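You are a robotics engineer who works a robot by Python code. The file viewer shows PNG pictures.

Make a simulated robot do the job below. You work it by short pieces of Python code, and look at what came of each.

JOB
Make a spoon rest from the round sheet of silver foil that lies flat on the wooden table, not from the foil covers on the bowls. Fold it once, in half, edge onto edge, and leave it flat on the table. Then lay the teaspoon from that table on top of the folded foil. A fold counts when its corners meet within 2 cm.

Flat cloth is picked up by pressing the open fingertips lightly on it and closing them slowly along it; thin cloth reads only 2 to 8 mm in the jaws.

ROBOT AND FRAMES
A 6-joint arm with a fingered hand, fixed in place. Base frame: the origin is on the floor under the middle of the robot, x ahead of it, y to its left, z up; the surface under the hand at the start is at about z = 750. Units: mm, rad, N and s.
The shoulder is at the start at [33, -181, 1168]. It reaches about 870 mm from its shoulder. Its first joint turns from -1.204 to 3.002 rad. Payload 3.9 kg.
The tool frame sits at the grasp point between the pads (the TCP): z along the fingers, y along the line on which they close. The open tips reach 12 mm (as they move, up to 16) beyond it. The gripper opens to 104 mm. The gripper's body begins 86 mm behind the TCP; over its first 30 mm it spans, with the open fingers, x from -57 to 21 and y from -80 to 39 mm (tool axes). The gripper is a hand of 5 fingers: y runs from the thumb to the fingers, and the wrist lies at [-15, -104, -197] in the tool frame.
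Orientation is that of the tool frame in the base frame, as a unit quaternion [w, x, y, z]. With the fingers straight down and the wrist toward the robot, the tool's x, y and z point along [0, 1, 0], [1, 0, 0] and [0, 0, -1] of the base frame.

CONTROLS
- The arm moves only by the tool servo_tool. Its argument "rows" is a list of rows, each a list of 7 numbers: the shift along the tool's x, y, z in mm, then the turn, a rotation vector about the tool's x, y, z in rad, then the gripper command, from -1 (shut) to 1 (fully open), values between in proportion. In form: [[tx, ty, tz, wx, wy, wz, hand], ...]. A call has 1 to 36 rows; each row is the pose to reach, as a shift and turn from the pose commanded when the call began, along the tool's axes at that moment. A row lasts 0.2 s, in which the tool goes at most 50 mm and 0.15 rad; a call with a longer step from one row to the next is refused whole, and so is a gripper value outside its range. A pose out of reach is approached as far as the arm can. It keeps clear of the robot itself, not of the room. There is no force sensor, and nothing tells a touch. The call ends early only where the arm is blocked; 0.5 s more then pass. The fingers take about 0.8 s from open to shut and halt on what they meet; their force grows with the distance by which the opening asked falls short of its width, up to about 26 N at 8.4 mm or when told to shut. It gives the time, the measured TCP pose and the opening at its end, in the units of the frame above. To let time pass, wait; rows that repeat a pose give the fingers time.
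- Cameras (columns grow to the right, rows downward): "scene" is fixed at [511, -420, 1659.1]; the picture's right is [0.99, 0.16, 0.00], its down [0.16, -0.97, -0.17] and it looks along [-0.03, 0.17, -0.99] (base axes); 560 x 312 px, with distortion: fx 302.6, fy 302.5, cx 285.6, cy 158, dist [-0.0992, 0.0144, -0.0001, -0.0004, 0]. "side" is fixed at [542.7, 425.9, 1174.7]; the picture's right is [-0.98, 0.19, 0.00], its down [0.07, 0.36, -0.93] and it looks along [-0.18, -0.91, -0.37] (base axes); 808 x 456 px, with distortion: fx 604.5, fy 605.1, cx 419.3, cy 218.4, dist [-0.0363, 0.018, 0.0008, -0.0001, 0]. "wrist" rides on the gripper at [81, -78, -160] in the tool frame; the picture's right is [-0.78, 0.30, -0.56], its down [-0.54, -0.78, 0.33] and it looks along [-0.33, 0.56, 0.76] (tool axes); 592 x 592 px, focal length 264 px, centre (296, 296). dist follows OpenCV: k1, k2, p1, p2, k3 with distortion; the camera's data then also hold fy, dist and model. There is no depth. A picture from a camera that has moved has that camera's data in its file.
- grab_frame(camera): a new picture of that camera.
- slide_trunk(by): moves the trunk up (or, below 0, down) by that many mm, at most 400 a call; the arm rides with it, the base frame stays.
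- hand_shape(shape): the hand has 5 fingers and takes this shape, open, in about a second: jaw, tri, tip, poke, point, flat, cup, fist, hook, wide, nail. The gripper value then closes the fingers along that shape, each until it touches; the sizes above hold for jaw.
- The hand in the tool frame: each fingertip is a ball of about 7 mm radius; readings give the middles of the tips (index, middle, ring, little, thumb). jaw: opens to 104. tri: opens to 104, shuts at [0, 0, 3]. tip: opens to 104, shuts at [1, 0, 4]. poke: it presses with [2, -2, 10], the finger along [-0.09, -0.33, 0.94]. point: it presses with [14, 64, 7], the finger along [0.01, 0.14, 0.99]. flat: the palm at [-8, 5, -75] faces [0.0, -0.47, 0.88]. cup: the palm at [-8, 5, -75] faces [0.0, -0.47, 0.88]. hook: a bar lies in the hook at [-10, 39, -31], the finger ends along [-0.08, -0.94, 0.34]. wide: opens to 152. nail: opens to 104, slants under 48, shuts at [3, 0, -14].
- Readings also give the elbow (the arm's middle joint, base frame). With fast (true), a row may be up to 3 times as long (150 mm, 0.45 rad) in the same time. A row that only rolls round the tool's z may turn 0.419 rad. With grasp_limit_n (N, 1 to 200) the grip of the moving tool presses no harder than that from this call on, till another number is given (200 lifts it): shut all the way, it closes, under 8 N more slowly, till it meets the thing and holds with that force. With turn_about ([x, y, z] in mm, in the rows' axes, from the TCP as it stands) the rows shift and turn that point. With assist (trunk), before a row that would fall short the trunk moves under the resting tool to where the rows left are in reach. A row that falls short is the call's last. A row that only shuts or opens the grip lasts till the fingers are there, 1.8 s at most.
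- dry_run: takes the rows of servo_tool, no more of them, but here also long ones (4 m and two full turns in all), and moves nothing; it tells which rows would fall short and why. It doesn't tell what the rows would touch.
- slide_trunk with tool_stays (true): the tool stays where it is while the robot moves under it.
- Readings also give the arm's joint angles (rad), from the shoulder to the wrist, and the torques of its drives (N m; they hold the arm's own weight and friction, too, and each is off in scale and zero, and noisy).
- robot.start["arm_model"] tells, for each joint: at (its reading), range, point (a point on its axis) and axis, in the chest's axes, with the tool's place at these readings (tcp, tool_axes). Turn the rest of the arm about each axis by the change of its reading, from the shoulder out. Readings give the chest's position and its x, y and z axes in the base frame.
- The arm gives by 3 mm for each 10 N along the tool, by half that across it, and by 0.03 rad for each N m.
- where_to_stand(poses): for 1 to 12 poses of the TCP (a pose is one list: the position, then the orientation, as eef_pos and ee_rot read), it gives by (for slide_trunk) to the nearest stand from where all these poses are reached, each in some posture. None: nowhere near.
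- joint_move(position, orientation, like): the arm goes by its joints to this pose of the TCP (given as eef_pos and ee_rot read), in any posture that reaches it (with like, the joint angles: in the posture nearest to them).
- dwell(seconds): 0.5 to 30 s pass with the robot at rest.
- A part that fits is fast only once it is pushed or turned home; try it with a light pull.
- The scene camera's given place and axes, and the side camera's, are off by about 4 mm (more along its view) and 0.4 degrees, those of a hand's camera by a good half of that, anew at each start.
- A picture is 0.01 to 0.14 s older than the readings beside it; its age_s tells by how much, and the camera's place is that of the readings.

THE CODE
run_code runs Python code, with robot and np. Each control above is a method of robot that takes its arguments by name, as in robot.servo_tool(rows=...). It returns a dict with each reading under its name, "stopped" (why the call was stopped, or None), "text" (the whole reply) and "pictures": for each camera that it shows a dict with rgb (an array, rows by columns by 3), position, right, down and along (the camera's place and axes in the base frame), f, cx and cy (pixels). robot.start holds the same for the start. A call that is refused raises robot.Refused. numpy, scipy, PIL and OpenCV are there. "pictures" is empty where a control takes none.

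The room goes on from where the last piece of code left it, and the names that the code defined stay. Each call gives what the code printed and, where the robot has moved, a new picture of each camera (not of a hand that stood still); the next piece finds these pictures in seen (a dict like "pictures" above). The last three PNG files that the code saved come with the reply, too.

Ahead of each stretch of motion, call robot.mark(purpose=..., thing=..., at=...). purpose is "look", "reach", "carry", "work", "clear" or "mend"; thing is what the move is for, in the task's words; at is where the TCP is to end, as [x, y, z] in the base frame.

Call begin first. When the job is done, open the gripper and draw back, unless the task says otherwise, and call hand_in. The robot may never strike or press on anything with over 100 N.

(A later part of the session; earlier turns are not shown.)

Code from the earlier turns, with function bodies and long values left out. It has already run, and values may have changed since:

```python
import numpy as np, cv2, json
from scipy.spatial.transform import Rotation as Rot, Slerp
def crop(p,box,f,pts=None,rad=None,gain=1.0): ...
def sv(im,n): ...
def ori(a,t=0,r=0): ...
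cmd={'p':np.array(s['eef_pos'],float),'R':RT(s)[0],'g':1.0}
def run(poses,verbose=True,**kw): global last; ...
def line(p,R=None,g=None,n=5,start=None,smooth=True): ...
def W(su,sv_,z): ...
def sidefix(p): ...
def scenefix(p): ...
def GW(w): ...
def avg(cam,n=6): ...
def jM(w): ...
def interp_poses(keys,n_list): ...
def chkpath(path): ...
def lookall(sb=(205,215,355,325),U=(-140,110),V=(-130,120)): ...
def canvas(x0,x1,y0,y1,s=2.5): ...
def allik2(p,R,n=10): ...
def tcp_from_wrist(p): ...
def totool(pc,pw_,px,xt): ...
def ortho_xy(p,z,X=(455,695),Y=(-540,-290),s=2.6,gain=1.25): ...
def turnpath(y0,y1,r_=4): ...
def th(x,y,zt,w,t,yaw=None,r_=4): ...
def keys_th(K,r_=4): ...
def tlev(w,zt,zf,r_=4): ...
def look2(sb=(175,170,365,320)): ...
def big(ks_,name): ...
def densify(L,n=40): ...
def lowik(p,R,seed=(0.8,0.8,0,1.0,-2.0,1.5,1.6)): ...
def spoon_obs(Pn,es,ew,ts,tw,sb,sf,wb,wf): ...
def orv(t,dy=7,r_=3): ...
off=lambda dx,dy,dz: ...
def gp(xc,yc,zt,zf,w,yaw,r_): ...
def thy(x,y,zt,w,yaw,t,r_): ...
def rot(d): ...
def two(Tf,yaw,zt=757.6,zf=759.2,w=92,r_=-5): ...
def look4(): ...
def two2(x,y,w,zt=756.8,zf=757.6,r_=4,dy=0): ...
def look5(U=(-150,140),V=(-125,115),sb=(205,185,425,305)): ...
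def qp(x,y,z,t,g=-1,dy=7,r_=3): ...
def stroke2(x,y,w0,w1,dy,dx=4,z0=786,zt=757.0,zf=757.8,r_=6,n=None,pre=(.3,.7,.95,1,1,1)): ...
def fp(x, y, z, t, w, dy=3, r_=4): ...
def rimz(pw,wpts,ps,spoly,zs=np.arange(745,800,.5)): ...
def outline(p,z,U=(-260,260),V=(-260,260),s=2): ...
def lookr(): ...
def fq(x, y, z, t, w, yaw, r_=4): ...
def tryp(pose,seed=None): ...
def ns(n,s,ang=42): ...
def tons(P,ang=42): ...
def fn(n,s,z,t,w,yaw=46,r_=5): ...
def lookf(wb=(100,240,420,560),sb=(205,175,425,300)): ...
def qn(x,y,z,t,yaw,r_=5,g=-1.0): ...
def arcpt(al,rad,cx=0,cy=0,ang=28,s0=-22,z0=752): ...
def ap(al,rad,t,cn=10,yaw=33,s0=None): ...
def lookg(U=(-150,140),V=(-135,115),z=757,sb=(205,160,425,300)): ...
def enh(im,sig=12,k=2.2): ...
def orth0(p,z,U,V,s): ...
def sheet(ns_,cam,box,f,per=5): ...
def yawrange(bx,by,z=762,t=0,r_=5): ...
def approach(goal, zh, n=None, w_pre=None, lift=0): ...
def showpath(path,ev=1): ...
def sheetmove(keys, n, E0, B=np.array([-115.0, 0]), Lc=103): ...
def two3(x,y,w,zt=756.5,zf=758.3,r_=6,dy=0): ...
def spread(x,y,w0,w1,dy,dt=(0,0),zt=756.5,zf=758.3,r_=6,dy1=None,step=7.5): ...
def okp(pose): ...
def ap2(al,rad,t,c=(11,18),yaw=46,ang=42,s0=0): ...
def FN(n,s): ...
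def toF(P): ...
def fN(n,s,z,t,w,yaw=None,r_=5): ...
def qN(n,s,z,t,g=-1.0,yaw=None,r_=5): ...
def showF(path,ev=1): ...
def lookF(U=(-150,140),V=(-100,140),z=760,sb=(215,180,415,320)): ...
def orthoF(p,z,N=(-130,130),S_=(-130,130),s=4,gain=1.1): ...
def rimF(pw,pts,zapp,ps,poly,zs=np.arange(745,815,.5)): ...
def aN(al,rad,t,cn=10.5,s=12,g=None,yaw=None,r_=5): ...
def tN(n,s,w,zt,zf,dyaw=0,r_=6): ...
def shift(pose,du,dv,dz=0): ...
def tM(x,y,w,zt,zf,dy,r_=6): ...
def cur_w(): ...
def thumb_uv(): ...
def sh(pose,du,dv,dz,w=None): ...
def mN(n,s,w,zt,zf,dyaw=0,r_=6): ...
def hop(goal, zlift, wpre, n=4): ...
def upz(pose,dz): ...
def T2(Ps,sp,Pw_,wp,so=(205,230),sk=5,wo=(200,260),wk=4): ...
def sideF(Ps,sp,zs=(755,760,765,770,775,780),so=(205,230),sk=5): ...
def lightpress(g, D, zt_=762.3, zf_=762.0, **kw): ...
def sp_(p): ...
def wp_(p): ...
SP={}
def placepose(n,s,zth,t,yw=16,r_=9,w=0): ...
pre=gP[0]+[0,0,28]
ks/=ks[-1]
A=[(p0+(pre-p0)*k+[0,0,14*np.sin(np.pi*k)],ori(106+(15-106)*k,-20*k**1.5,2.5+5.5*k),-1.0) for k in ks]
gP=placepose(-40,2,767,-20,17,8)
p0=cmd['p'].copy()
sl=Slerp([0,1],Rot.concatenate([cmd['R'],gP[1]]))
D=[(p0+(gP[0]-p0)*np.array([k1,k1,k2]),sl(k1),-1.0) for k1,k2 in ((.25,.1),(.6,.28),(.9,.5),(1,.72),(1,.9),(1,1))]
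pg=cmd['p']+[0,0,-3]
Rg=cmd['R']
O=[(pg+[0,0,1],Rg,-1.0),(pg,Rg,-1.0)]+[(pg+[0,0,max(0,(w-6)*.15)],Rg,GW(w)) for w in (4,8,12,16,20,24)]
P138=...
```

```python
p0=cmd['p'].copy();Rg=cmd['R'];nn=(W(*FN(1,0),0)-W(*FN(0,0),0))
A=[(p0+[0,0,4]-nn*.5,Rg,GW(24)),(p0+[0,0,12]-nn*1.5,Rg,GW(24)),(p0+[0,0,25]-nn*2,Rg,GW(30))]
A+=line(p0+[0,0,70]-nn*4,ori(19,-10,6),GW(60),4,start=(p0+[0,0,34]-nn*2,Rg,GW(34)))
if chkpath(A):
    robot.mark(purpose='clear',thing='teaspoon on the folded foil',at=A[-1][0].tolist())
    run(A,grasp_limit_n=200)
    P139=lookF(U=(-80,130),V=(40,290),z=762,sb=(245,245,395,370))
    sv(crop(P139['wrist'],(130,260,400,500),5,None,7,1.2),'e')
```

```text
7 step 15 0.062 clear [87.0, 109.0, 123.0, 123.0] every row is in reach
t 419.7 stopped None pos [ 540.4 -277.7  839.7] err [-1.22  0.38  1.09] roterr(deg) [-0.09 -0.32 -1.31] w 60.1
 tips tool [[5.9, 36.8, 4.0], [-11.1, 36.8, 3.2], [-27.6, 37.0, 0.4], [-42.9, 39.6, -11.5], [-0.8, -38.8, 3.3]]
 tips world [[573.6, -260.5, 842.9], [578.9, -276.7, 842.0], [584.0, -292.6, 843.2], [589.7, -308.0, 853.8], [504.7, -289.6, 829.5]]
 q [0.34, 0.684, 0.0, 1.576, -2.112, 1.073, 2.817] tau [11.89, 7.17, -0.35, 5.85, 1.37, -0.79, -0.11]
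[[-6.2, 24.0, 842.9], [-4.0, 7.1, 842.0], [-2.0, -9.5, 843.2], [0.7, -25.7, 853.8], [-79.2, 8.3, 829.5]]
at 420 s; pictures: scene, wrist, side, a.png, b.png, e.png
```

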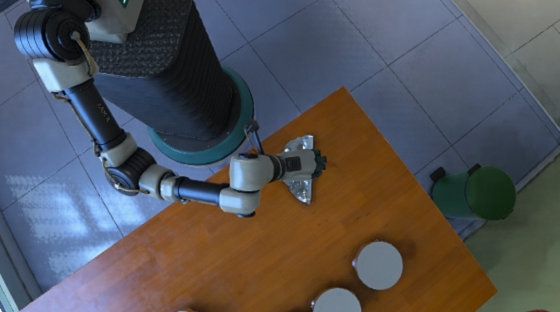

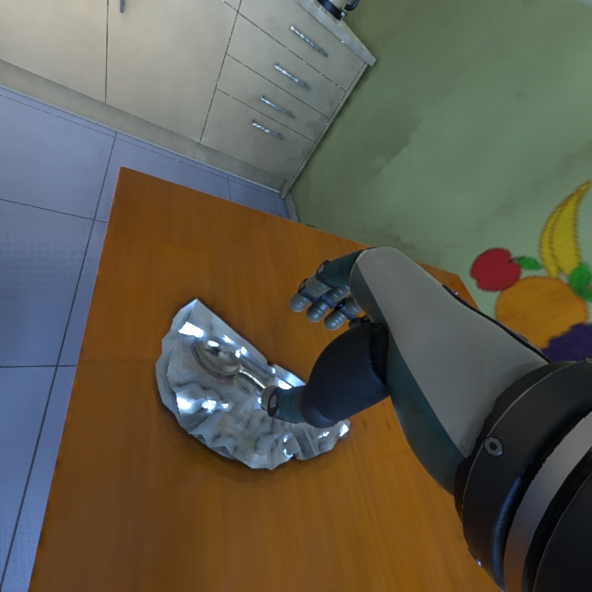

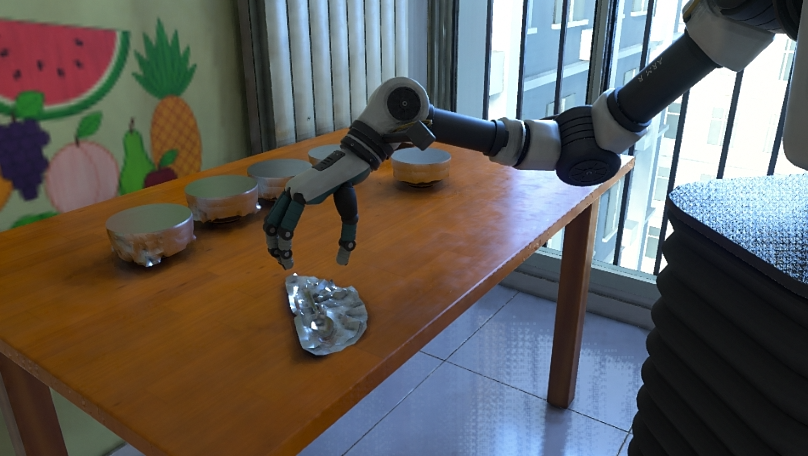

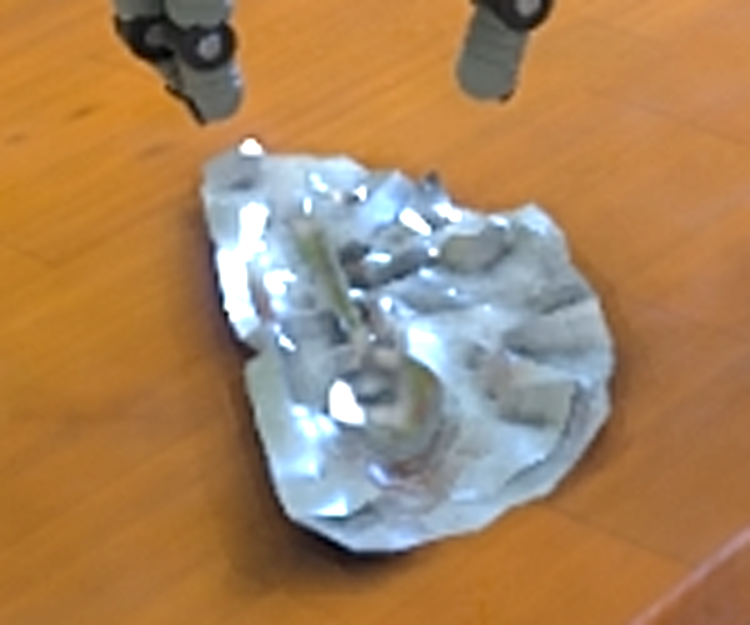

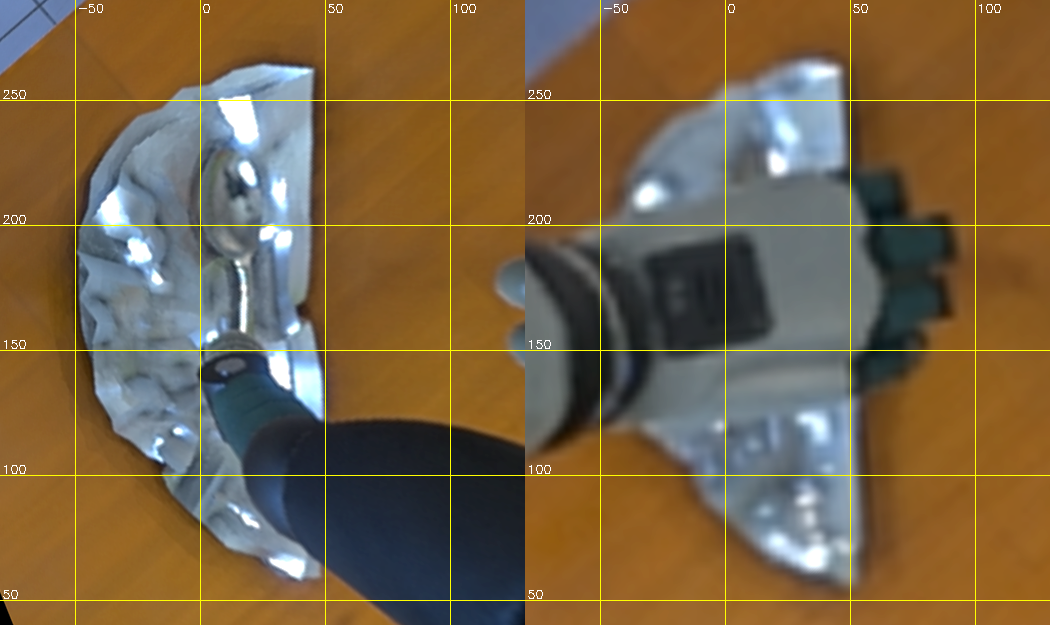

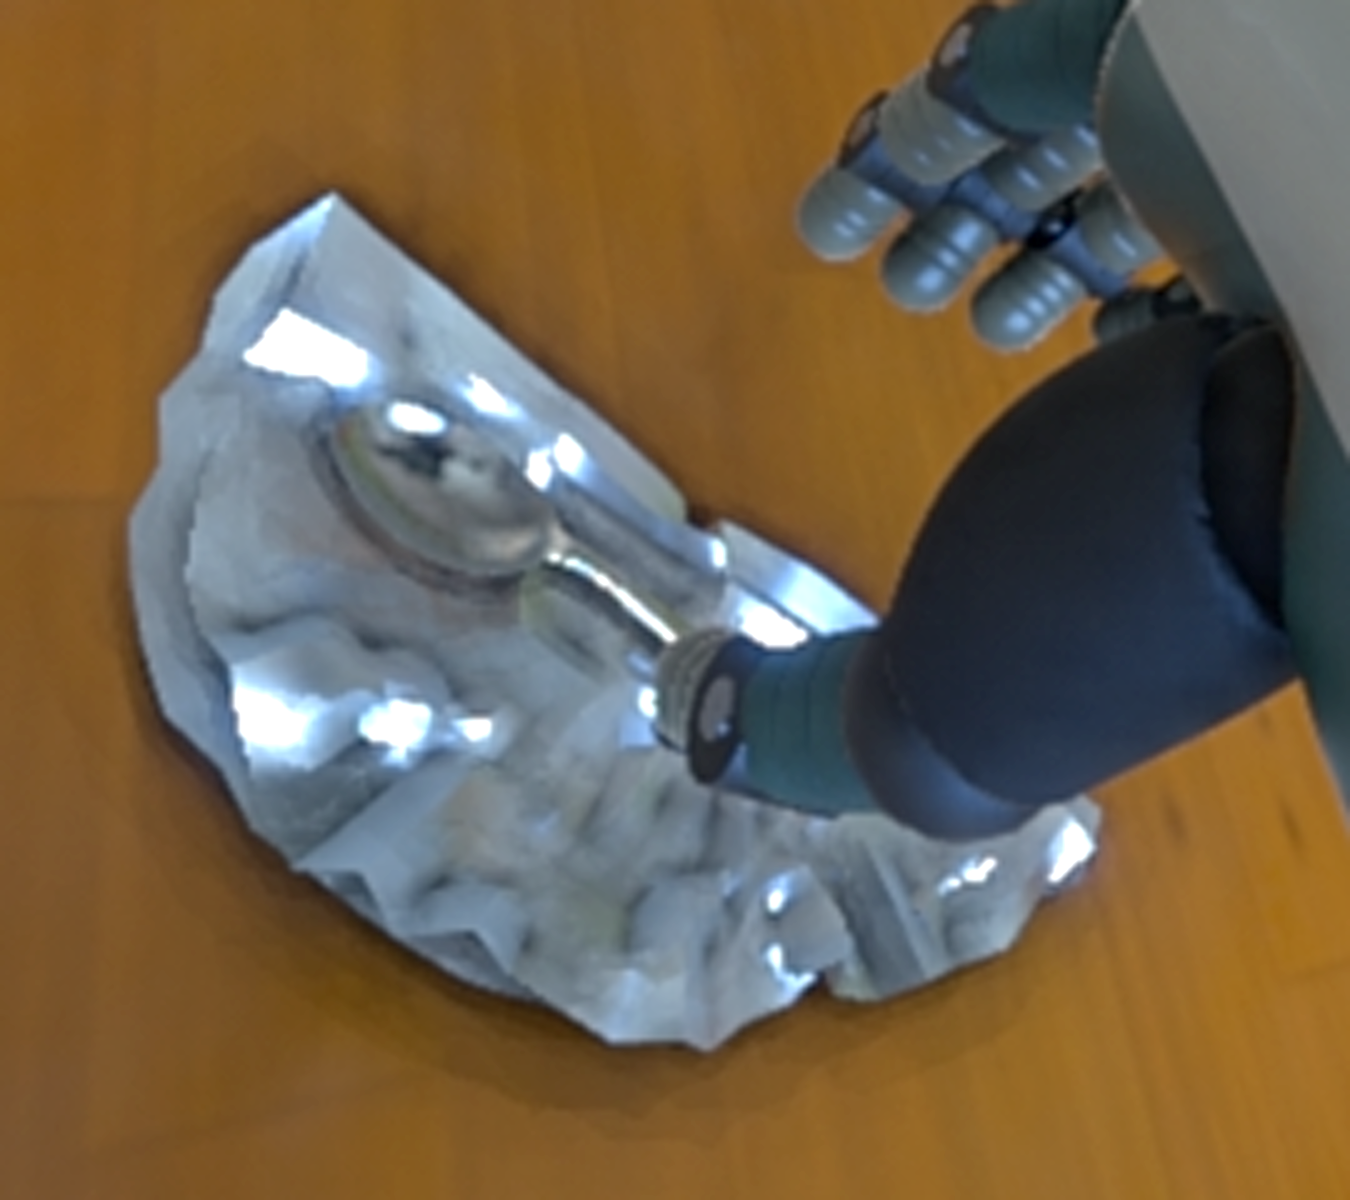

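```python
CF=np.array([49.5,161.5]);AN=1.9
Ps=avg('side',12);Pw=avg('wrist',8)
kw=dict(so=(245,245),sk=5,wo=(130,260),wk=5)
for nm,s_,ws in (('left end',(290,520),[(333,193)]),('C',(533,205),[(708,1050),(612,1045)]),('B',(432,175),[(835,995),(815,985),(870,1000),(850,940)]),('A',(398,172),[(940,985),(870,1000),(1008,950)]),('corner',(250,140),[(1090,850),(1055,888)]),('D',(598,297),[(355,872),(295,868),(465,935)]),('t1',(580,378),[(240,720),(255,790),(228,668)]),('b1',(610,412),[(165,720),(130,535),(215,770)]),('b2',(553,493),[(130,535),(160,400)])):
    print(nm,[T2(Ps,s_,Pw,w_,**kw) for w_ in ws])
sv(np.hstack([orthoF(Pw,757,(-115,20),(-115,115),5,1.25),orthoF(P138['wrist'],757,(-115,20),(-115,115),5,1.25)]),'e')
sv(crop(sidefix(Ps),(275,262,380,365),11,None,7,1.4),'f')
```

```text
left end [([-2.9, 100.6, 764.8], [0.0, 0.0])]
C [([-86.8, -39.8, 763.2], [1.2, 1.2]), ([-89.7, -25.8, 767.7], [4.5, 4.5])]
B [([-64.8, -59.4, 764.1], [2.9, 2.9]), ([-65.1, -54.9, 765.8], [3.9, 3.9]), ([-63.6, -65.5, 762.4], [0.6, 0.6]), ([-61.2, -54.0, 769.2], [0.5, 0.5])]
A [([-54.3, -78.8, 758.9], [0.9, 0.9]), ([-58.2, -69.7, 759.6], [5.1, 5.1]), ([-49.6, -83.1, 762.2], [7.8, 7.8])]
corner [([-15.0, -100.7, 763.7], [0.3, 0.3]), ([-18.6, -101.8, 759.1], [5.3, 5.3])]
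D [([-94.1, 23.5, 766.6], [0.8, 0.8]), ([-95.7, 30.5, 769.4], [3.8, 3.8]), ([-93.9, 3.8, 757.1], [3.4, 3.4])]
t1 [([-83.9, 50.6, 759.3], [1.3, 1.3]), ([-87.2, 41.3, 752.8], [2.9, 2.9]), ([-81.5, 57.5, 764.2], [0.2, 0.2])]
b1 [([-89.0, 59.8, 754.0], [0.7, 0.7]), ([-80.3, 82.8, 770.8], [3.6, 3.6]), ([-90.0, 49.1, 747.6], [0.4, 0.4])]
b2 [([-68.8, 84.2, 749.0], [0.5, 0.5]), ([-60.1, 97.0, 761.5], [6.4, 6.4])]
at 420 s; pictures: e.png, f.png
```

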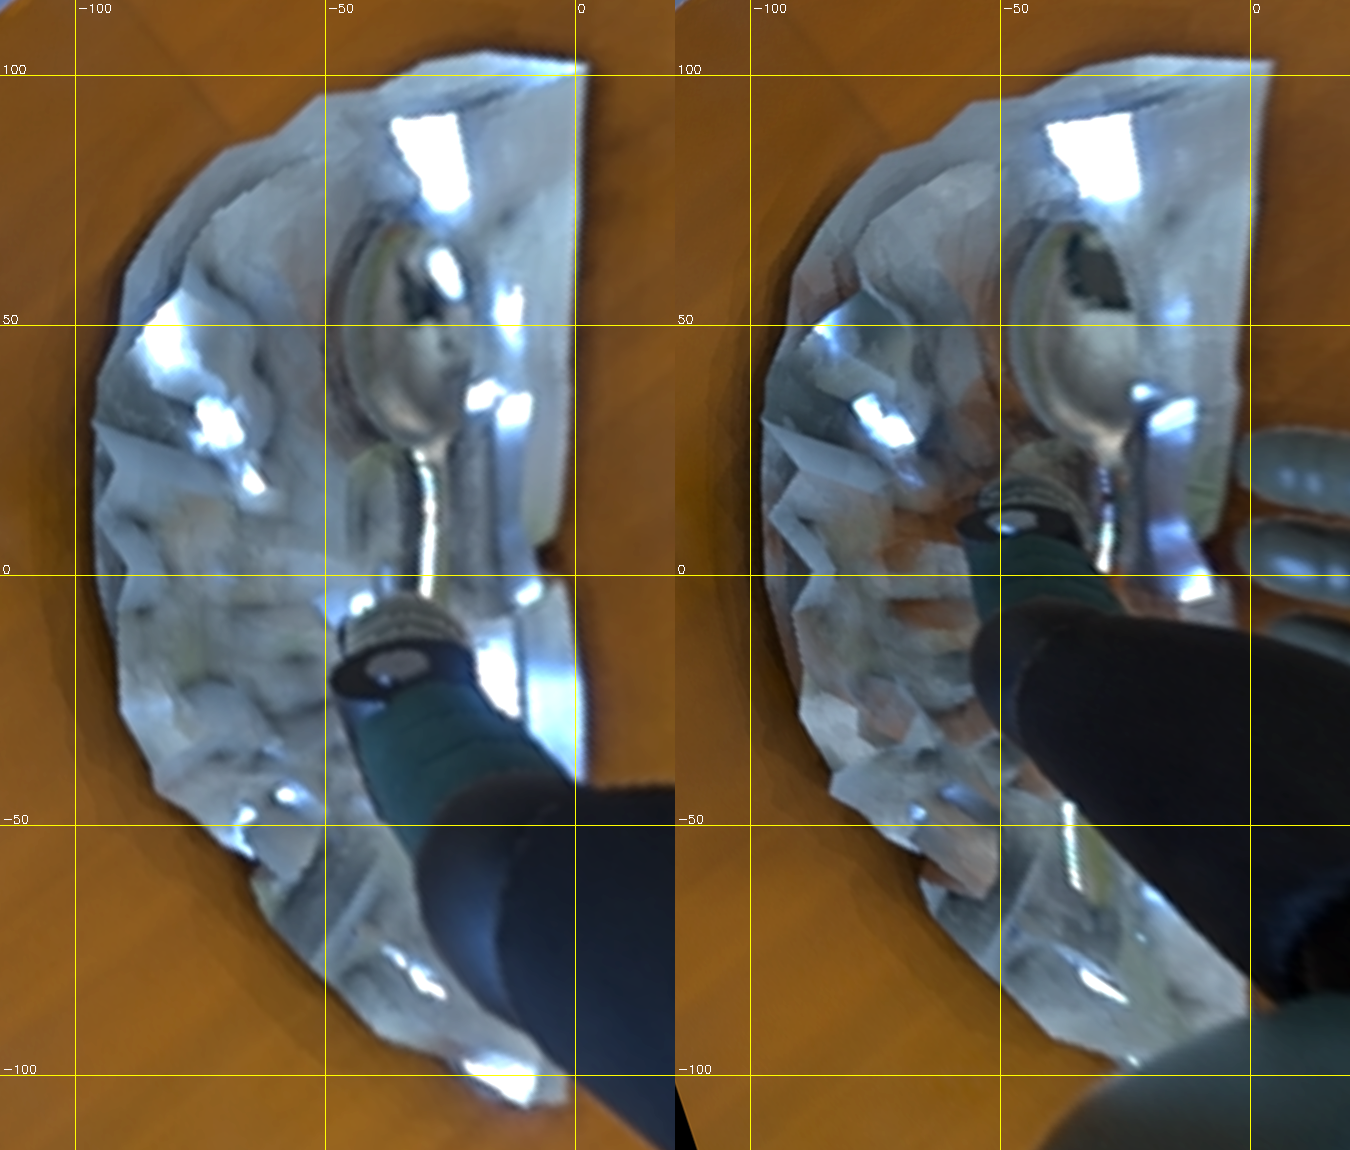

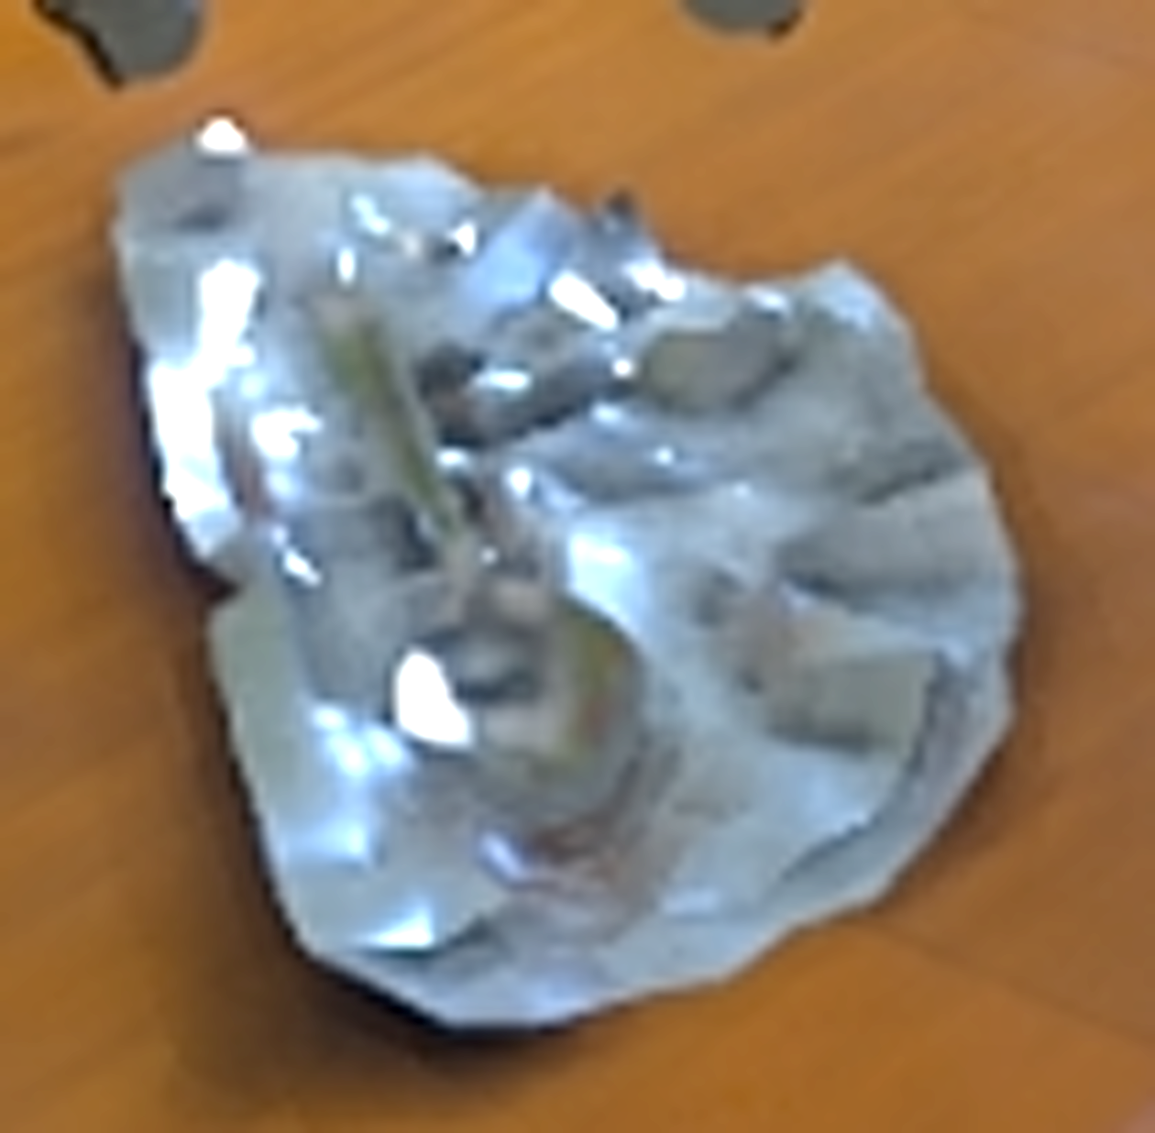

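```python
p0=cmd['p'].copy()
A=line(np.array([470.,-420.,915.]),ori(30,0,5),1.0,9)
A=[(p_+[0,0,14*np.sin(np.pi*(i+1)/9)],R_,g_) for i,(p_,R_,g_) in enumerate(A)]
if chkpath(A):
    robot.mark(purpose='clear',thing='teaspoon on the folded foil',at=A[-1][0].tolist())
    run(A,grasp_limit_n=200)
    P140={c:avg(c,10) for c in ('wrist','side','scene')}
    sv(np.hstack([orthoF(P140['wrist'],758,(-125,35),(-125,125),4,1.25),orthoF(scenefix(P140['scene']),758,(-125,35),(-125,125),4,1.25)]),'e')
    S0=robot.start['pictures']
    sv(np.vstack([np.hstack([cv2.resize(S0['scene']['rgb'],(808,450)),cv2.resize(P140['scene']['rgb'],(808,450))]),np.hstack([S0['side']['rgb'],P140['side']['rgb']])]),'f')
```

```text
9 step 29 0.043 clear [128.0, 171.0, 218.0, 227.0] every row is in reach
t 422.0 stopped None pos [ 466.1 -419.3  917.7] err [-3.9  0.7  2.7] roterr(deg) [ 0.18 -0.57 -1.17] w 152.1
 tips tool [[6.4, 81.9, -13.8], [-10.7, 83.4, -13.8], [-27.0, 83.9, -16.7], [-45.5, 77.8, -38.6], [-0.5, -83.5, -14.4]]
 tips world [[535.2, -375.3, 932.8], [544.7, -389.5, 931.4], [553.1, -403.7, 932.9], [557.4, -424.5, 953.1], [393.7, -461.1, 931.2]]
 q [0.297, 1.152, 0.0, 1.431, -1.564, 1.241, 2.496] tau [10.02, 12.1, -0.29, 2.53, 1.4, -0.49, -0.12]
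at 422 s; pictures: scene, wrist, side, e.png, f.png
```

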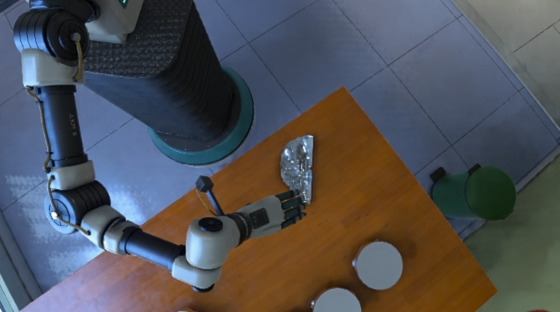

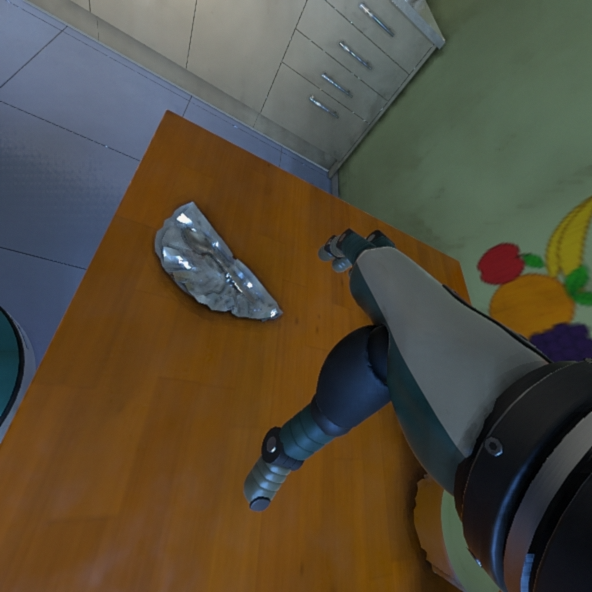

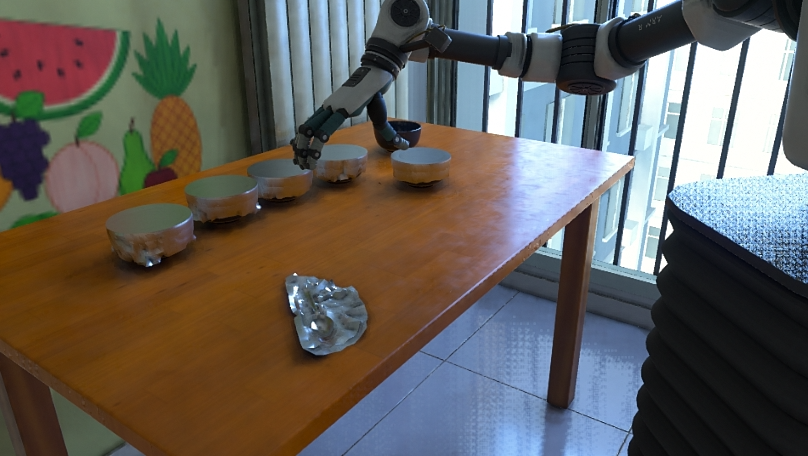

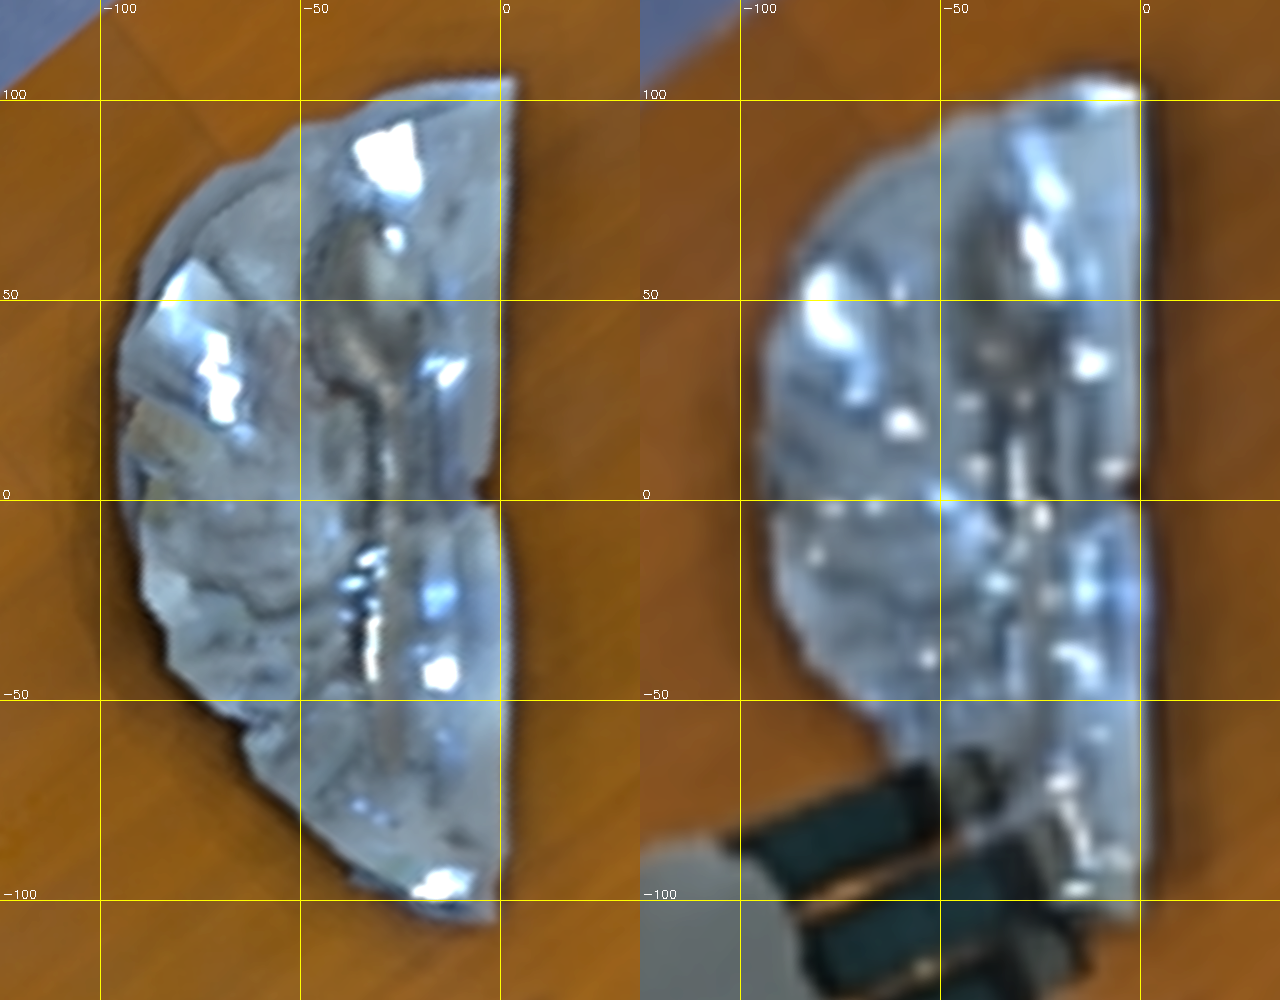

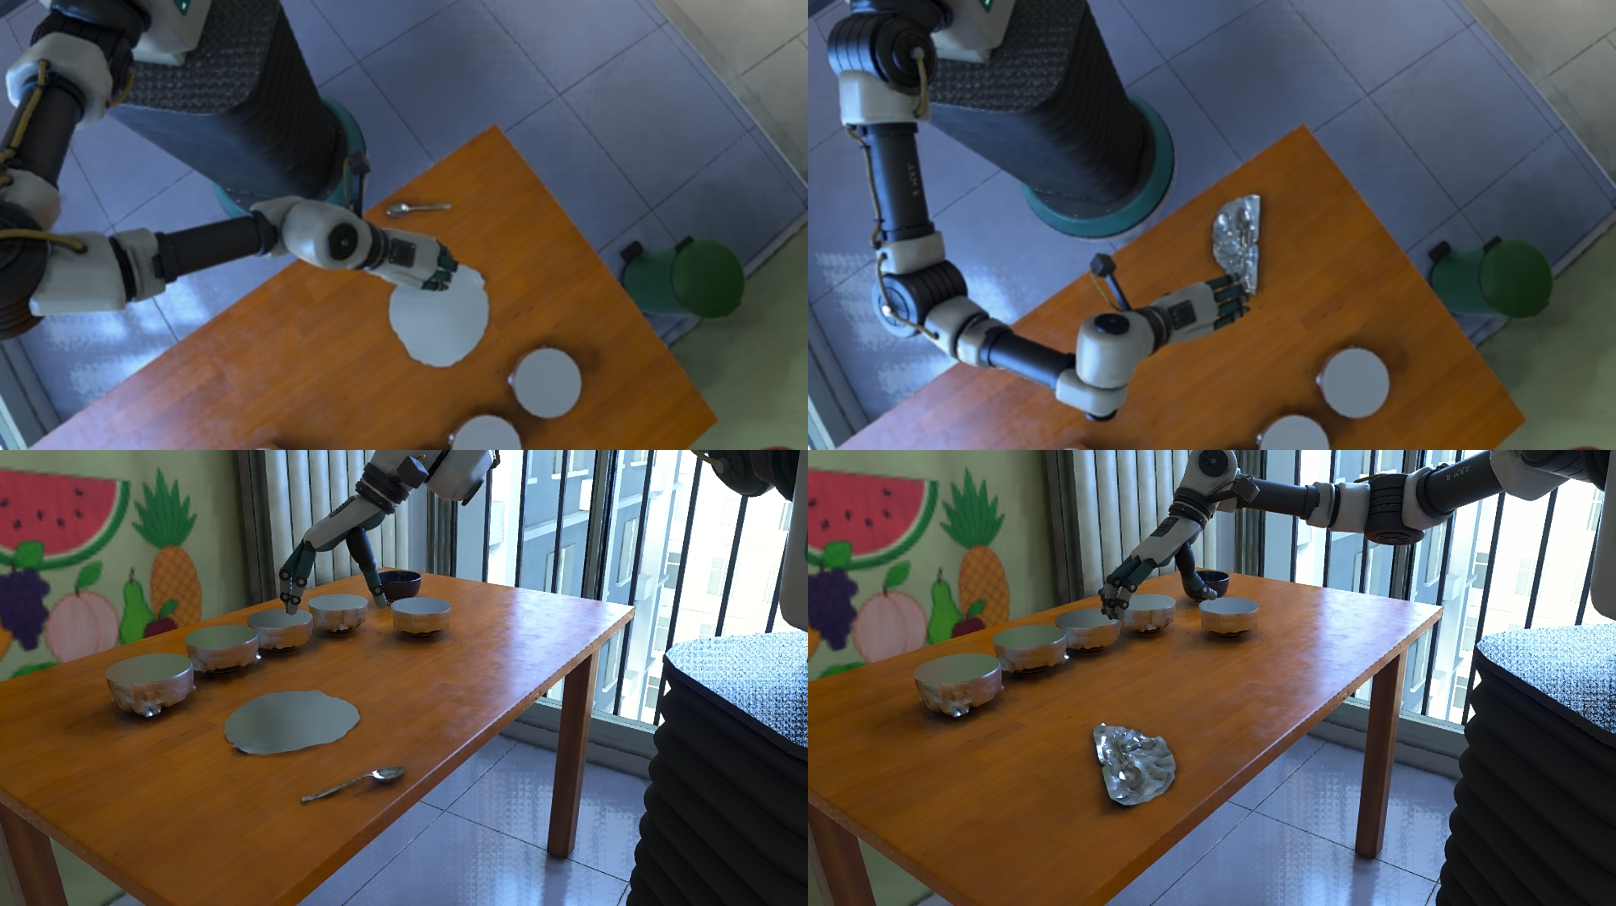

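Request:
hand_in()

```text
Handed in.
```

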